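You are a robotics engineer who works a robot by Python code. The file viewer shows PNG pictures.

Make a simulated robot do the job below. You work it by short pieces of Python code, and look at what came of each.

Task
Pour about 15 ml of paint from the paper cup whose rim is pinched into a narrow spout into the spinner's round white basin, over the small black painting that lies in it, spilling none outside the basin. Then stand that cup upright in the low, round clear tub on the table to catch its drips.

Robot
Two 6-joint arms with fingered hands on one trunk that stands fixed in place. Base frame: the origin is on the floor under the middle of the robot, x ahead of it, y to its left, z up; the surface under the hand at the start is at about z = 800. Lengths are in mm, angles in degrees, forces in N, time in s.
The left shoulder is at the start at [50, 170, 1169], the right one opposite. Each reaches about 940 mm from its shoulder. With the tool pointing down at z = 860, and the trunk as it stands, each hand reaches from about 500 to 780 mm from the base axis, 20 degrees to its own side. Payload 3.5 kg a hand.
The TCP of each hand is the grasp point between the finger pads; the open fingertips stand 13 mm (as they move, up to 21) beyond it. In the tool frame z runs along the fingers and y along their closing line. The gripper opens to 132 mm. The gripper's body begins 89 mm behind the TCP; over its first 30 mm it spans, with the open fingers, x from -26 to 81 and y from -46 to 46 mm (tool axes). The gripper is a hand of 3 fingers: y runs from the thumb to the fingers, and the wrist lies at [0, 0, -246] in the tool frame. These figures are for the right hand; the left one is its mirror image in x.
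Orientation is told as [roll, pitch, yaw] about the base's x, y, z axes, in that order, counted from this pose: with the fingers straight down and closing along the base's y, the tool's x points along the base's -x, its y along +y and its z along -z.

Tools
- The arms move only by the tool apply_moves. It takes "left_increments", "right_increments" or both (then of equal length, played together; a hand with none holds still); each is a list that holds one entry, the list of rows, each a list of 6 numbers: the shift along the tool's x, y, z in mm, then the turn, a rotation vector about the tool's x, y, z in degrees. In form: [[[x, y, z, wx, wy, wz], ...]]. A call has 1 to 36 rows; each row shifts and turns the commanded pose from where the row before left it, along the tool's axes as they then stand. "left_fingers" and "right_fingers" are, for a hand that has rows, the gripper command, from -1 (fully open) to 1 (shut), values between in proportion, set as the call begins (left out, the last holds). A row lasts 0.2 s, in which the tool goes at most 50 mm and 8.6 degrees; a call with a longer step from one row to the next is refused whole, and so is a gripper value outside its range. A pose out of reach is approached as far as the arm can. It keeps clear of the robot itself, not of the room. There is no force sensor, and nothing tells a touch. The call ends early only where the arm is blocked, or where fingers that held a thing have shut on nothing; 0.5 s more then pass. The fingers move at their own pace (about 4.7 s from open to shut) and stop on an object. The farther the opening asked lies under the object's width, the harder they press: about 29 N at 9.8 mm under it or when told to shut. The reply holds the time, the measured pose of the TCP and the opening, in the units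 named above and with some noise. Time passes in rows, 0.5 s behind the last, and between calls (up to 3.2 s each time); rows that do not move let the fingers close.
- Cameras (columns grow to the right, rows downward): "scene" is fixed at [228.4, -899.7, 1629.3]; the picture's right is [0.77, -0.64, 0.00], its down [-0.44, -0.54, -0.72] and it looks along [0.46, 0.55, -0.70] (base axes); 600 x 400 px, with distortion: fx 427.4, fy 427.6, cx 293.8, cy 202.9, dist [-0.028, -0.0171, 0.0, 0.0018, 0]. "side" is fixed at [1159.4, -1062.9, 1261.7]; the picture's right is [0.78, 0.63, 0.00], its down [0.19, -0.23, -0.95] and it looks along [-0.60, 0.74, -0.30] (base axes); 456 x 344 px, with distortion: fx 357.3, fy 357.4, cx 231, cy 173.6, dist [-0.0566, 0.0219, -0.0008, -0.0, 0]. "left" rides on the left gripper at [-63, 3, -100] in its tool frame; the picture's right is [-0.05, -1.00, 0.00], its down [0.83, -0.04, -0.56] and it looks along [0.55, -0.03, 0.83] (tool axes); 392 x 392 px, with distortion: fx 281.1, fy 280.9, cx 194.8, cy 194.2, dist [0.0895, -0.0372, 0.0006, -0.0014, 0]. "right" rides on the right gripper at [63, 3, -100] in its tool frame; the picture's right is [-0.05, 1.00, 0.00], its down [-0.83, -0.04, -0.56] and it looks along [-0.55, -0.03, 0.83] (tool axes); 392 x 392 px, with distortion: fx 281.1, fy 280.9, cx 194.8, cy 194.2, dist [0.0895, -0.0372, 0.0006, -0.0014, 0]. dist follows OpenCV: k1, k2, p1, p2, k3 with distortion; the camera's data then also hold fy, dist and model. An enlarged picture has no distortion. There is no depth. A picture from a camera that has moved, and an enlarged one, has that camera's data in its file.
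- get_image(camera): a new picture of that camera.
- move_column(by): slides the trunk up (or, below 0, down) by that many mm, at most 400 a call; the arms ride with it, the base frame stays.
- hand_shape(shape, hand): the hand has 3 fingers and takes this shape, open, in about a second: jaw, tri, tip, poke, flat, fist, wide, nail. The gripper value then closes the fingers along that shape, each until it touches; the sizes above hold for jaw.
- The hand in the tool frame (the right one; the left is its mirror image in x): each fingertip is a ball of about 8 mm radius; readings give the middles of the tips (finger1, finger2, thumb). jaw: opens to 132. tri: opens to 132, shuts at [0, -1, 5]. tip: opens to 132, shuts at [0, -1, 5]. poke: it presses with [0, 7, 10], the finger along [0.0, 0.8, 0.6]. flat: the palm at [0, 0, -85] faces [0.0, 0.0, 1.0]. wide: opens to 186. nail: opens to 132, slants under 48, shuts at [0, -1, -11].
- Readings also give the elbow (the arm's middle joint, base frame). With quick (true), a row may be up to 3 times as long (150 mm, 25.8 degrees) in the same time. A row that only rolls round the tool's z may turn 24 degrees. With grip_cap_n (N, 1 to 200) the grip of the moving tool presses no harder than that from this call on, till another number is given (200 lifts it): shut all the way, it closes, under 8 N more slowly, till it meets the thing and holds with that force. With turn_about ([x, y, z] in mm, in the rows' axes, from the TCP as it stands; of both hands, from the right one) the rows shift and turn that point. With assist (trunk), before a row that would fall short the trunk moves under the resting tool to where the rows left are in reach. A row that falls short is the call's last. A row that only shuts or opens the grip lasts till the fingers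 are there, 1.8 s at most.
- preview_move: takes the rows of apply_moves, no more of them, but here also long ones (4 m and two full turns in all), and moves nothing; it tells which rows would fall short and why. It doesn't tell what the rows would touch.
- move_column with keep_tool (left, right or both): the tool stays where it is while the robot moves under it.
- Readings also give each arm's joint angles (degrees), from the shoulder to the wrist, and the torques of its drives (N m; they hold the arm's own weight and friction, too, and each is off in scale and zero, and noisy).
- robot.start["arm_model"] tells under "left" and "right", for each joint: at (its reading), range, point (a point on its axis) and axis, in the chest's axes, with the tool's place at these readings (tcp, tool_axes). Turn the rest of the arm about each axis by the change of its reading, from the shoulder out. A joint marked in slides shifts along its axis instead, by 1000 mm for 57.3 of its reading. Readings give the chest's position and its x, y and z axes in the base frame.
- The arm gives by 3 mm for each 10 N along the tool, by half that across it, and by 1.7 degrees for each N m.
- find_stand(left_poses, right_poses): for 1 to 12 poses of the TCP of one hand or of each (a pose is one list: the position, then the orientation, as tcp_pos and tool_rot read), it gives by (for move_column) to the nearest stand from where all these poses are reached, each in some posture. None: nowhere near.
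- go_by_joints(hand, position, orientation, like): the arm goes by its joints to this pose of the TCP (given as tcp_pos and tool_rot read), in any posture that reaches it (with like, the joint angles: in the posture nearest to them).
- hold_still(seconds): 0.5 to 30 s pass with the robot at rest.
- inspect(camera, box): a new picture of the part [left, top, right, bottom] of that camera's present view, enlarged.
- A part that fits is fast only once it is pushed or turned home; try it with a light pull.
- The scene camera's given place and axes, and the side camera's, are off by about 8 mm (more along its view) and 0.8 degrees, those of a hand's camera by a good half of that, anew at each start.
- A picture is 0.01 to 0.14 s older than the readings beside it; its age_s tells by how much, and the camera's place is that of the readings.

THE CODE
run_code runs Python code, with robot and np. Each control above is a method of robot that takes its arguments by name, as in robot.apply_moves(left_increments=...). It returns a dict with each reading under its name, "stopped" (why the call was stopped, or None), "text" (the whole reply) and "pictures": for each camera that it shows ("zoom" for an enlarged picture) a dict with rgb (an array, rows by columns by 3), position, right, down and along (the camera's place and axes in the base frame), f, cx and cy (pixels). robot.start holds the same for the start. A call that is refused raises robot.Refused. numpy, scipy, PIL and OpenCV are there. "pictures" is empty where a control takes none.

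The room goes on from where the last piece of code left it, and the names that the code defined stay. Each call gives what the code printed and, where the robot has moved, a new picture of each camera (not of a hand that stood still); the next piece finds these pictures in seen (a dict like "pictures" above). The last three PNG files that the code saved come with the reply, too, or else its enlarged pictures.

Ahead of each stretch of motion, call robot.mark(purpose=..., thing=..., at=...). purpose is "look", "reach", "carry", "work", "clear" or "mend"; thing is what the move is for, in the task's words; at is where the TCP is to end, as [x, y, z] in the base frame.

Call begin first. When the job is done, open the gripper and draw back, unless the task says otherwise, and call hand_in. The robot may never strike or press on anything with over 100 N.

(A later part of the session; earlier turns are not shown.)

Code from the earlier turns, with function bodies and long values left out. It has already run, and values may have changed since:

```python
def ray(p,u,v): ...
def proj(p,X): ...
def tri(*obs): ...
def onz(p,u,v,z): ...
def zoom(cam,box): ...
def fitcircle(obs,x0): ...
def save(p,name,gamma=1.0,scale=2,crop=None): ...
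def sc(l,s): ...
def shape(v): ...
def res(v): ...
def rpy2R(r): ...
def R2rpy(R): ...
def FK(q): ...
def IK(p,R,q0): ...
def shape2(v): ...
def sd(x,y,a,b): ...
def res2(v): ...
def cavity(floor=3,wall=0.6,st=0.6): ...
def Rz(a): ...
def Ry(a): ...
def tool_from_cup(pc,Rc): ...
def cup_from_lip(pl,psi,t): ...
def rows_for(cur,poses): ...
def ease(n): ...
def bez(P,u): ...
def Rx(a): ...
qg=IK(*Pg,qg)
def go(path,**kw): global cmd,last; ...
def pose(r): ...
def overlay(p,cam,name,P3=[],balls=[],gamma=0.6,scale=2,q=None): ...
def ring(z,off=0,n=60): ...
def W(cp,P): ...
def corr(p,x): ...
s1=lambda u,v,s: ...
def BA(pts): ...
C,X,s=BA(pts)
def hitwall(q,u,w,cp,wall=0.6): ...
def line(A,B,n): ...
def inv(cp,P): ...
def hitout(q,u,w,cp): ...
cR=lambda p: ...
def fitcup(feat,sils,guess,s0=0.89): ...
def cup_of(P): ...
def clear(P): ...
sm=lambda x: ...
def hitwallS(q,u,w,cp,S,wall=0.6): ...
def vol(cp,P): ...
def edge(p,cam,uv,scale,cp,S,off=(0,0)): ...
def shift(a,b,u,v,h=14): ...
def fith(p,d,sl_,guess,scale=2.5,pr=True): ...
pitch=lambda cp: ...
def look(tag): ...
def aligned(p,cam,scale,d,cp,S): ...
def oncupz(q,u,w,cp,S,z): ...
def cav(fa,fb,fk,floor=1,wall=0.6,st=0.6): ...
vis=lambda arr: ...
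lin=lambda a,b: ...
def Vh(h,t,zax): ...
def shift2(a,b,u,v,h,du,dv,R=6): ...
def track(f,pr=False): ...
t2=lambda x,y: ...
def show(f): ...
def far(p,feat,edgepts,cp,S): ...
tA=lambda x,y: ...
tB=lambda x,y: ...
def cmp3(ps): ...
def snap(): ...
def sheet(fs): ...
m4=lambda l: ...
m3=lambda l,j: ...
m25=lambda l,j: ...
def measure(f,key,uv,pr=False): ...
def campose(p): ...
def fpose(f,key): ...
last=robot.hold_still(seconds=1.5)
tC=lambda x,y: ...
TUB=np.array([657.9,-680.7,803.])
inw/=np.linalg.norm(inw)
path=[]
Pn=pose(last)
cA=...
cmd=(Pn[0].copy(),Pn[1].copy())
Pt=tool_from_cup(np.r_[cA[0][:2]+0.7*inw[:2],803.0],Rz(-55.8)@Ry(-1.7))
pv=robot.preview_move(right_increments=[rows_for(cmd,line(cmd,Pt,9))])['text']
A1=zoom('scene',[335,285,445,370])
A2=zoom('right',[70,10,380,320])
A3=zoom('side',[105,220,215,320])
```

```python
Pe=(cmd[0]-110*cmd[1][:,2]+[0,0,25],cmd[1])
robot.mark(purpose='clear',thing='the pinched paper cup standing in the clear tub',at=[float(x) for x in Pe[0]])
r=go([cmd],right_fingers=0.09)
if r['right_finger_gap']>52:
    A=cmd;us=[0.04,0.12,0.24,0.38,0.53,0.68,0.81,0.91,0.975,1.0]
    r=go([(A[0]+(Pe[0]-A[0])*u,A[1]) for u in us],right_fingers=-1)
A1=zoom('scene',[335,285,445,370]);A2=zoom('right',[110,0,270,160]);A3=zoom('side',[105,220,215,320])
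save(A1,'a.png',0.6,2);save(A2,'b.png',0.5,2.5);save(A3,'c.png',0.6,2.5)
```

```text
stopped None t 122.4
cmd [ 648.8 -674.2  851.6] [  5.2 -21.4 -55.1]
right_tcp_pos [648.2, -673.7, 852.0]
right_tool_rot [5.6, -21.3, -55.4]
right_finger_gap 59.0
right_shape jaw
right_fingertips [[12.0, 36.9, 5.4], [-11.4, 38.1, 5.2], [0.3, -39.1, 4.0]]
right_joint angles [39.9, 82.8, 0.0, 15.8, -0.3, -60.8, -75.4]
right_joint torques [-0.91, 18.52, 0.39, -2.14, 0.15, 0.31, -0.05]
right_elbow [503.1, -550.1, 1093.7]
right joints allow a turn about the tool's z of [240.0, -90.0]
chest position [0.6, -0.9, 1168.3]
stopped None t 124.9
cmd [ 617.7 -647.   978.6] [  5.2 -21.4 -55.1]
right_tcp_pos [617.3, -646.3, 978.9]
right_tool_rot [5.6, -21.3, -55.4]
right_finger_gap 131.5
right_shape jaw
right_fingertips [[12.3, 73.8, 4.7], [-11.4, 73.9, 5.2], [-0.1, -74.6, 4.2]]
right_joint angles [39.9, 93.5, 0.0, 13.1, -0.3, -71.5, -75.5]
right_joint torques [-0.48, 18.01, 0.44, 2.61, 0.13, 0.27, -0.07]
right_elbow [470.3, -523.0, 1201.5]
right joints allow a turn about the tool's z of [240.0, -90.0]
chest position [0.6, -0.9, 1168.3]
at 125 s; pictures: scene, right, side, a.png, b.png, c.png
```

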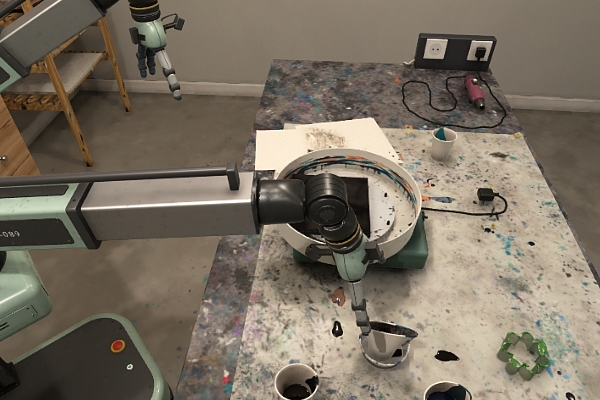

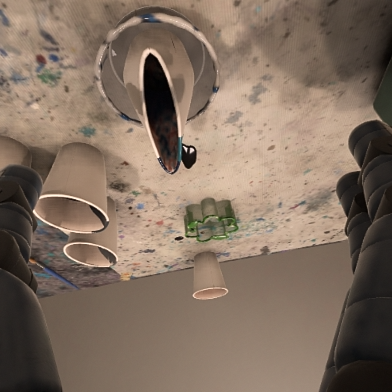

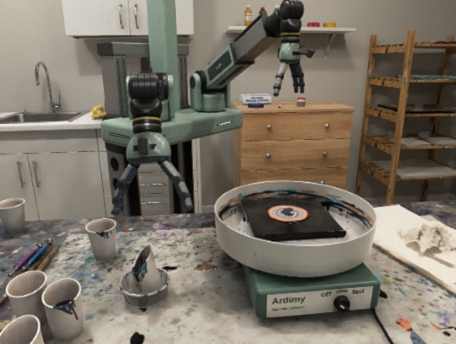

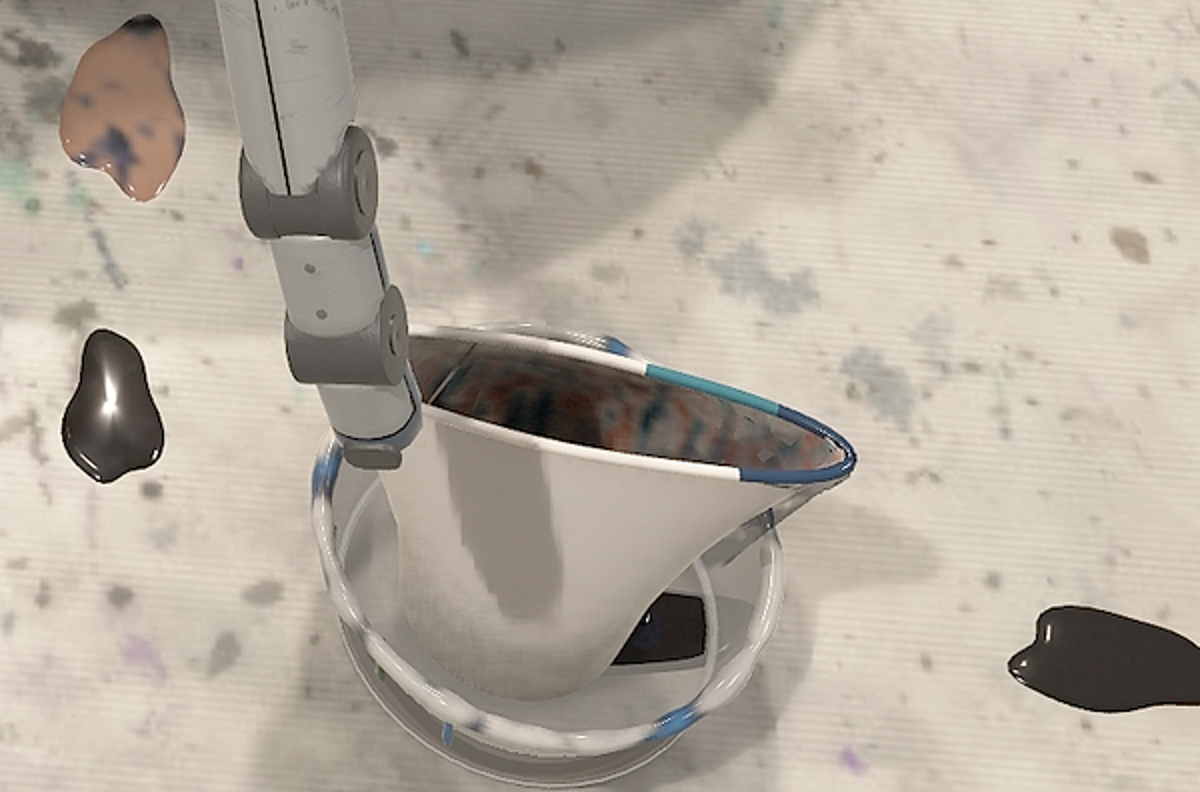

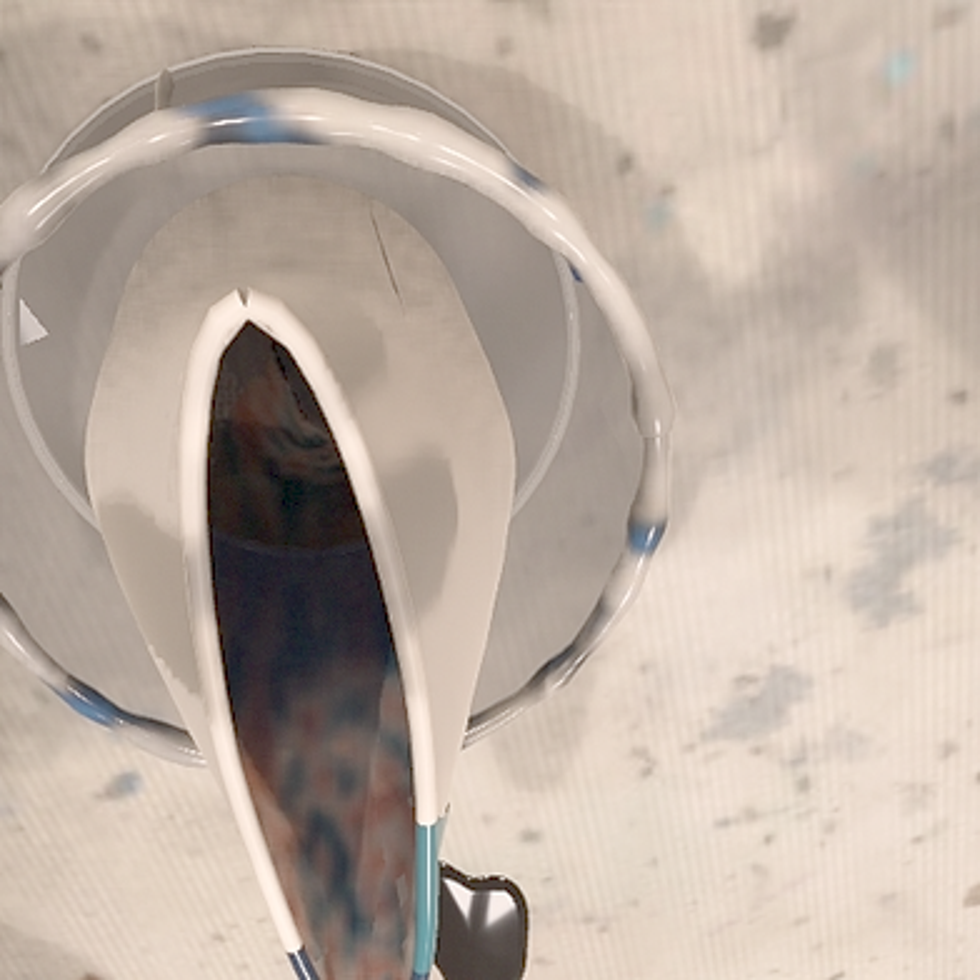

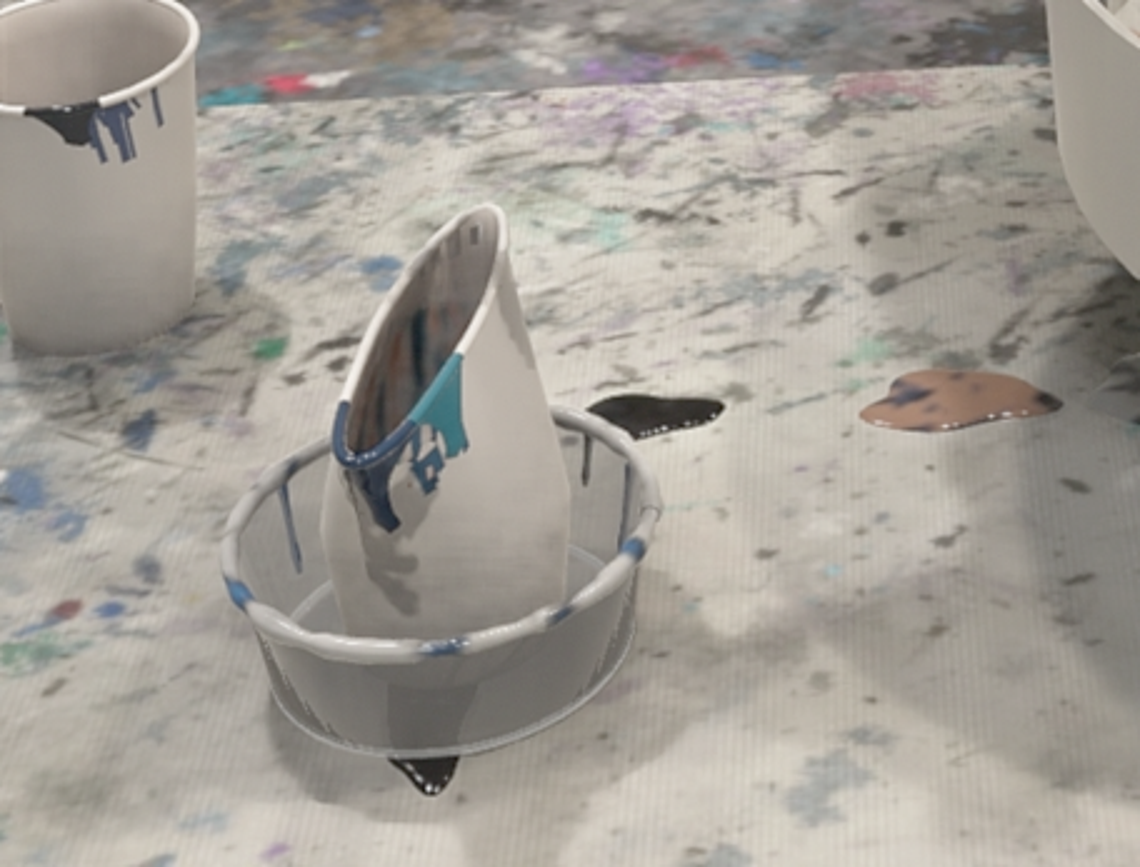

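```python
np.set_printoptions(precision=1)
tb={k:tri((corr(A1,C['scene']),*s1(*a,2)),(corr(A3,C['side']),*s1(*b,2.5)),(cR(A2),*s1(*c,2.5)))[0] for k,a,b,c in[('tb2',(673,724),(238,593),(90,706)),('tb3',(615,346),(633,548),(646,538))]}
print({k:tb[k]-X[k] for k in tb})
d0=X['tb3']-X['tb2'];d1=tb['tb3']-tb['tb2'];print('tub turn',np.degrees(np.arctan2(d1[1],d1[0])-np.arctan2(d0[1],d0[0])))
cF,SF=fitcup([('right',A2,2.5,dict(back=(245,300),r1=(295,950),r2=(427,824),st=(401,303),sb=(369,199))),
('side',A3,2.5,dict(spout=(350,462),r1=(344,403),r2=(457,353),r3=(410,422),back=(490,208))),
('scene',A1,2,dict(spout=(851,462),r1=(739,475),r2=(646,369),r3=(778,409)))],
[('right',A2,2.5,[(290,175),(170,220),(115,320),(85,450),(130,620),(440,260),(515,450),(490,620)]),('scene',A1,2,[(520,701),(440,670),(402,590),(600,675),(650,605)]),('side',A3,2.5,[(570,490),(540,370),(322,530)])],(cA[0]+[-18,-12,-50],cA[1]),1.0)
print('level',np.array([hitwallS(cR(A2),u,w,cF,SF) for u,w in sc([(220,541),(260,551),(310,552),(365,542)],2.5)]))
Q1=zoom('scene',[240,230,480,400]);Q2=zoom('side',[205,170,390,325]);Q3=zoom('right',[125,45,200,120])
save(Q1,'a.png',0.8,2);save(Q2,'c.png',0.6,2.5);save(Q3,'b.png',0.35,2.5)
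```

```text
{'tb2': array([-22.2, -11.8,  -1. ]), 'tb3': array([-23.8, -10. ,   0.3])}
tub turn 1.5596071817524948
cup [ 633.3 -690.   804.7] yaw,pitch,roll [-53.8  -0.4  -0.1] S [1. 1. 1.] rms 1.5109629671178968 camshift [ 0.   0.1 -0.6 -0.  -0.2 -0.1]
level [[ 21.5 -15.6  10.5]
 [ 24.5  -9.9   9.8]
 [ 26.2  -2.3   8.9]
 [ 25.5   6.5   8.9]]
at 125 s; pictures: a.png, c.png, b.png
```

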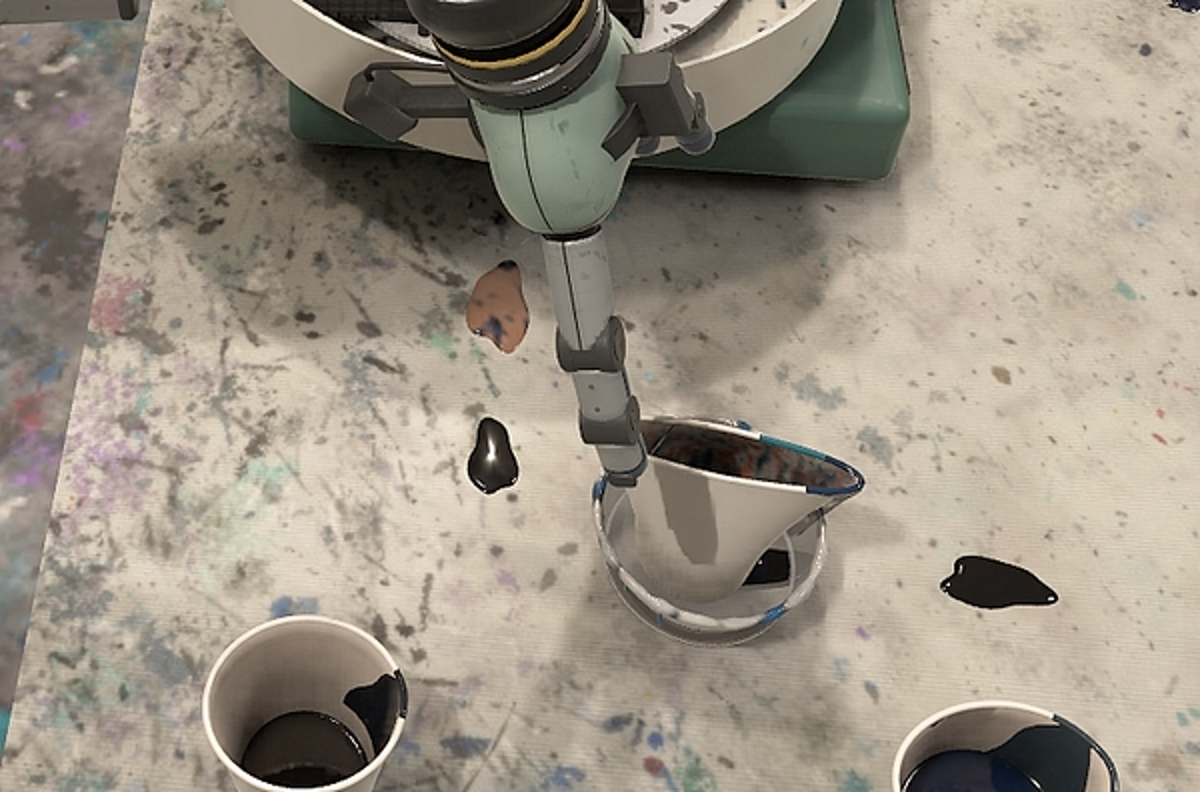

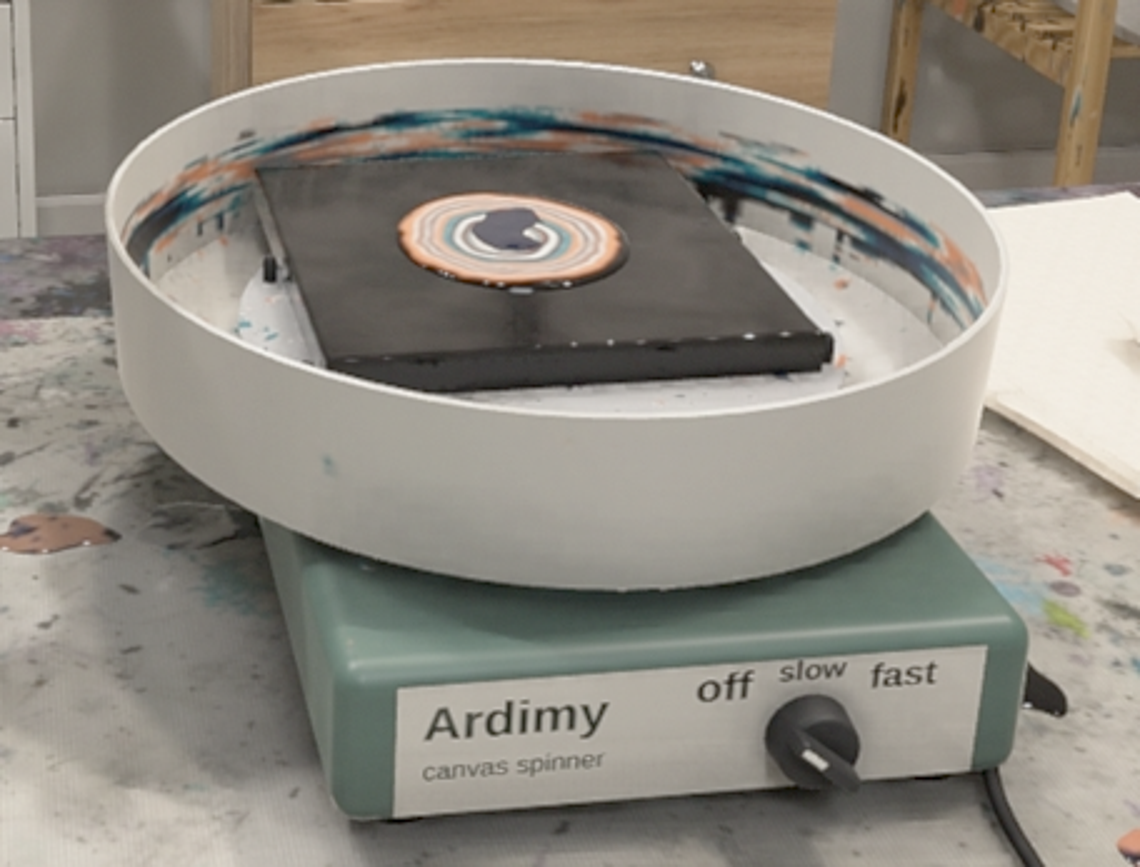

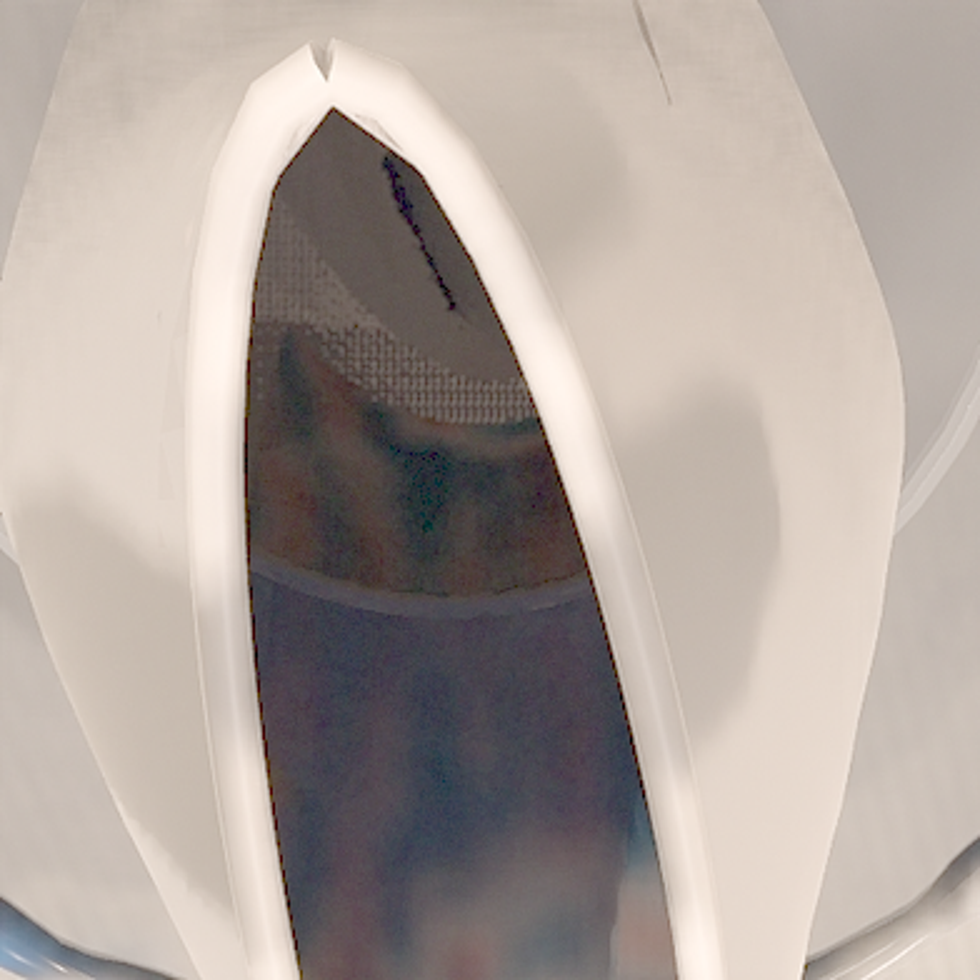

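Request:
hand_in()

```text
Handed in.
```

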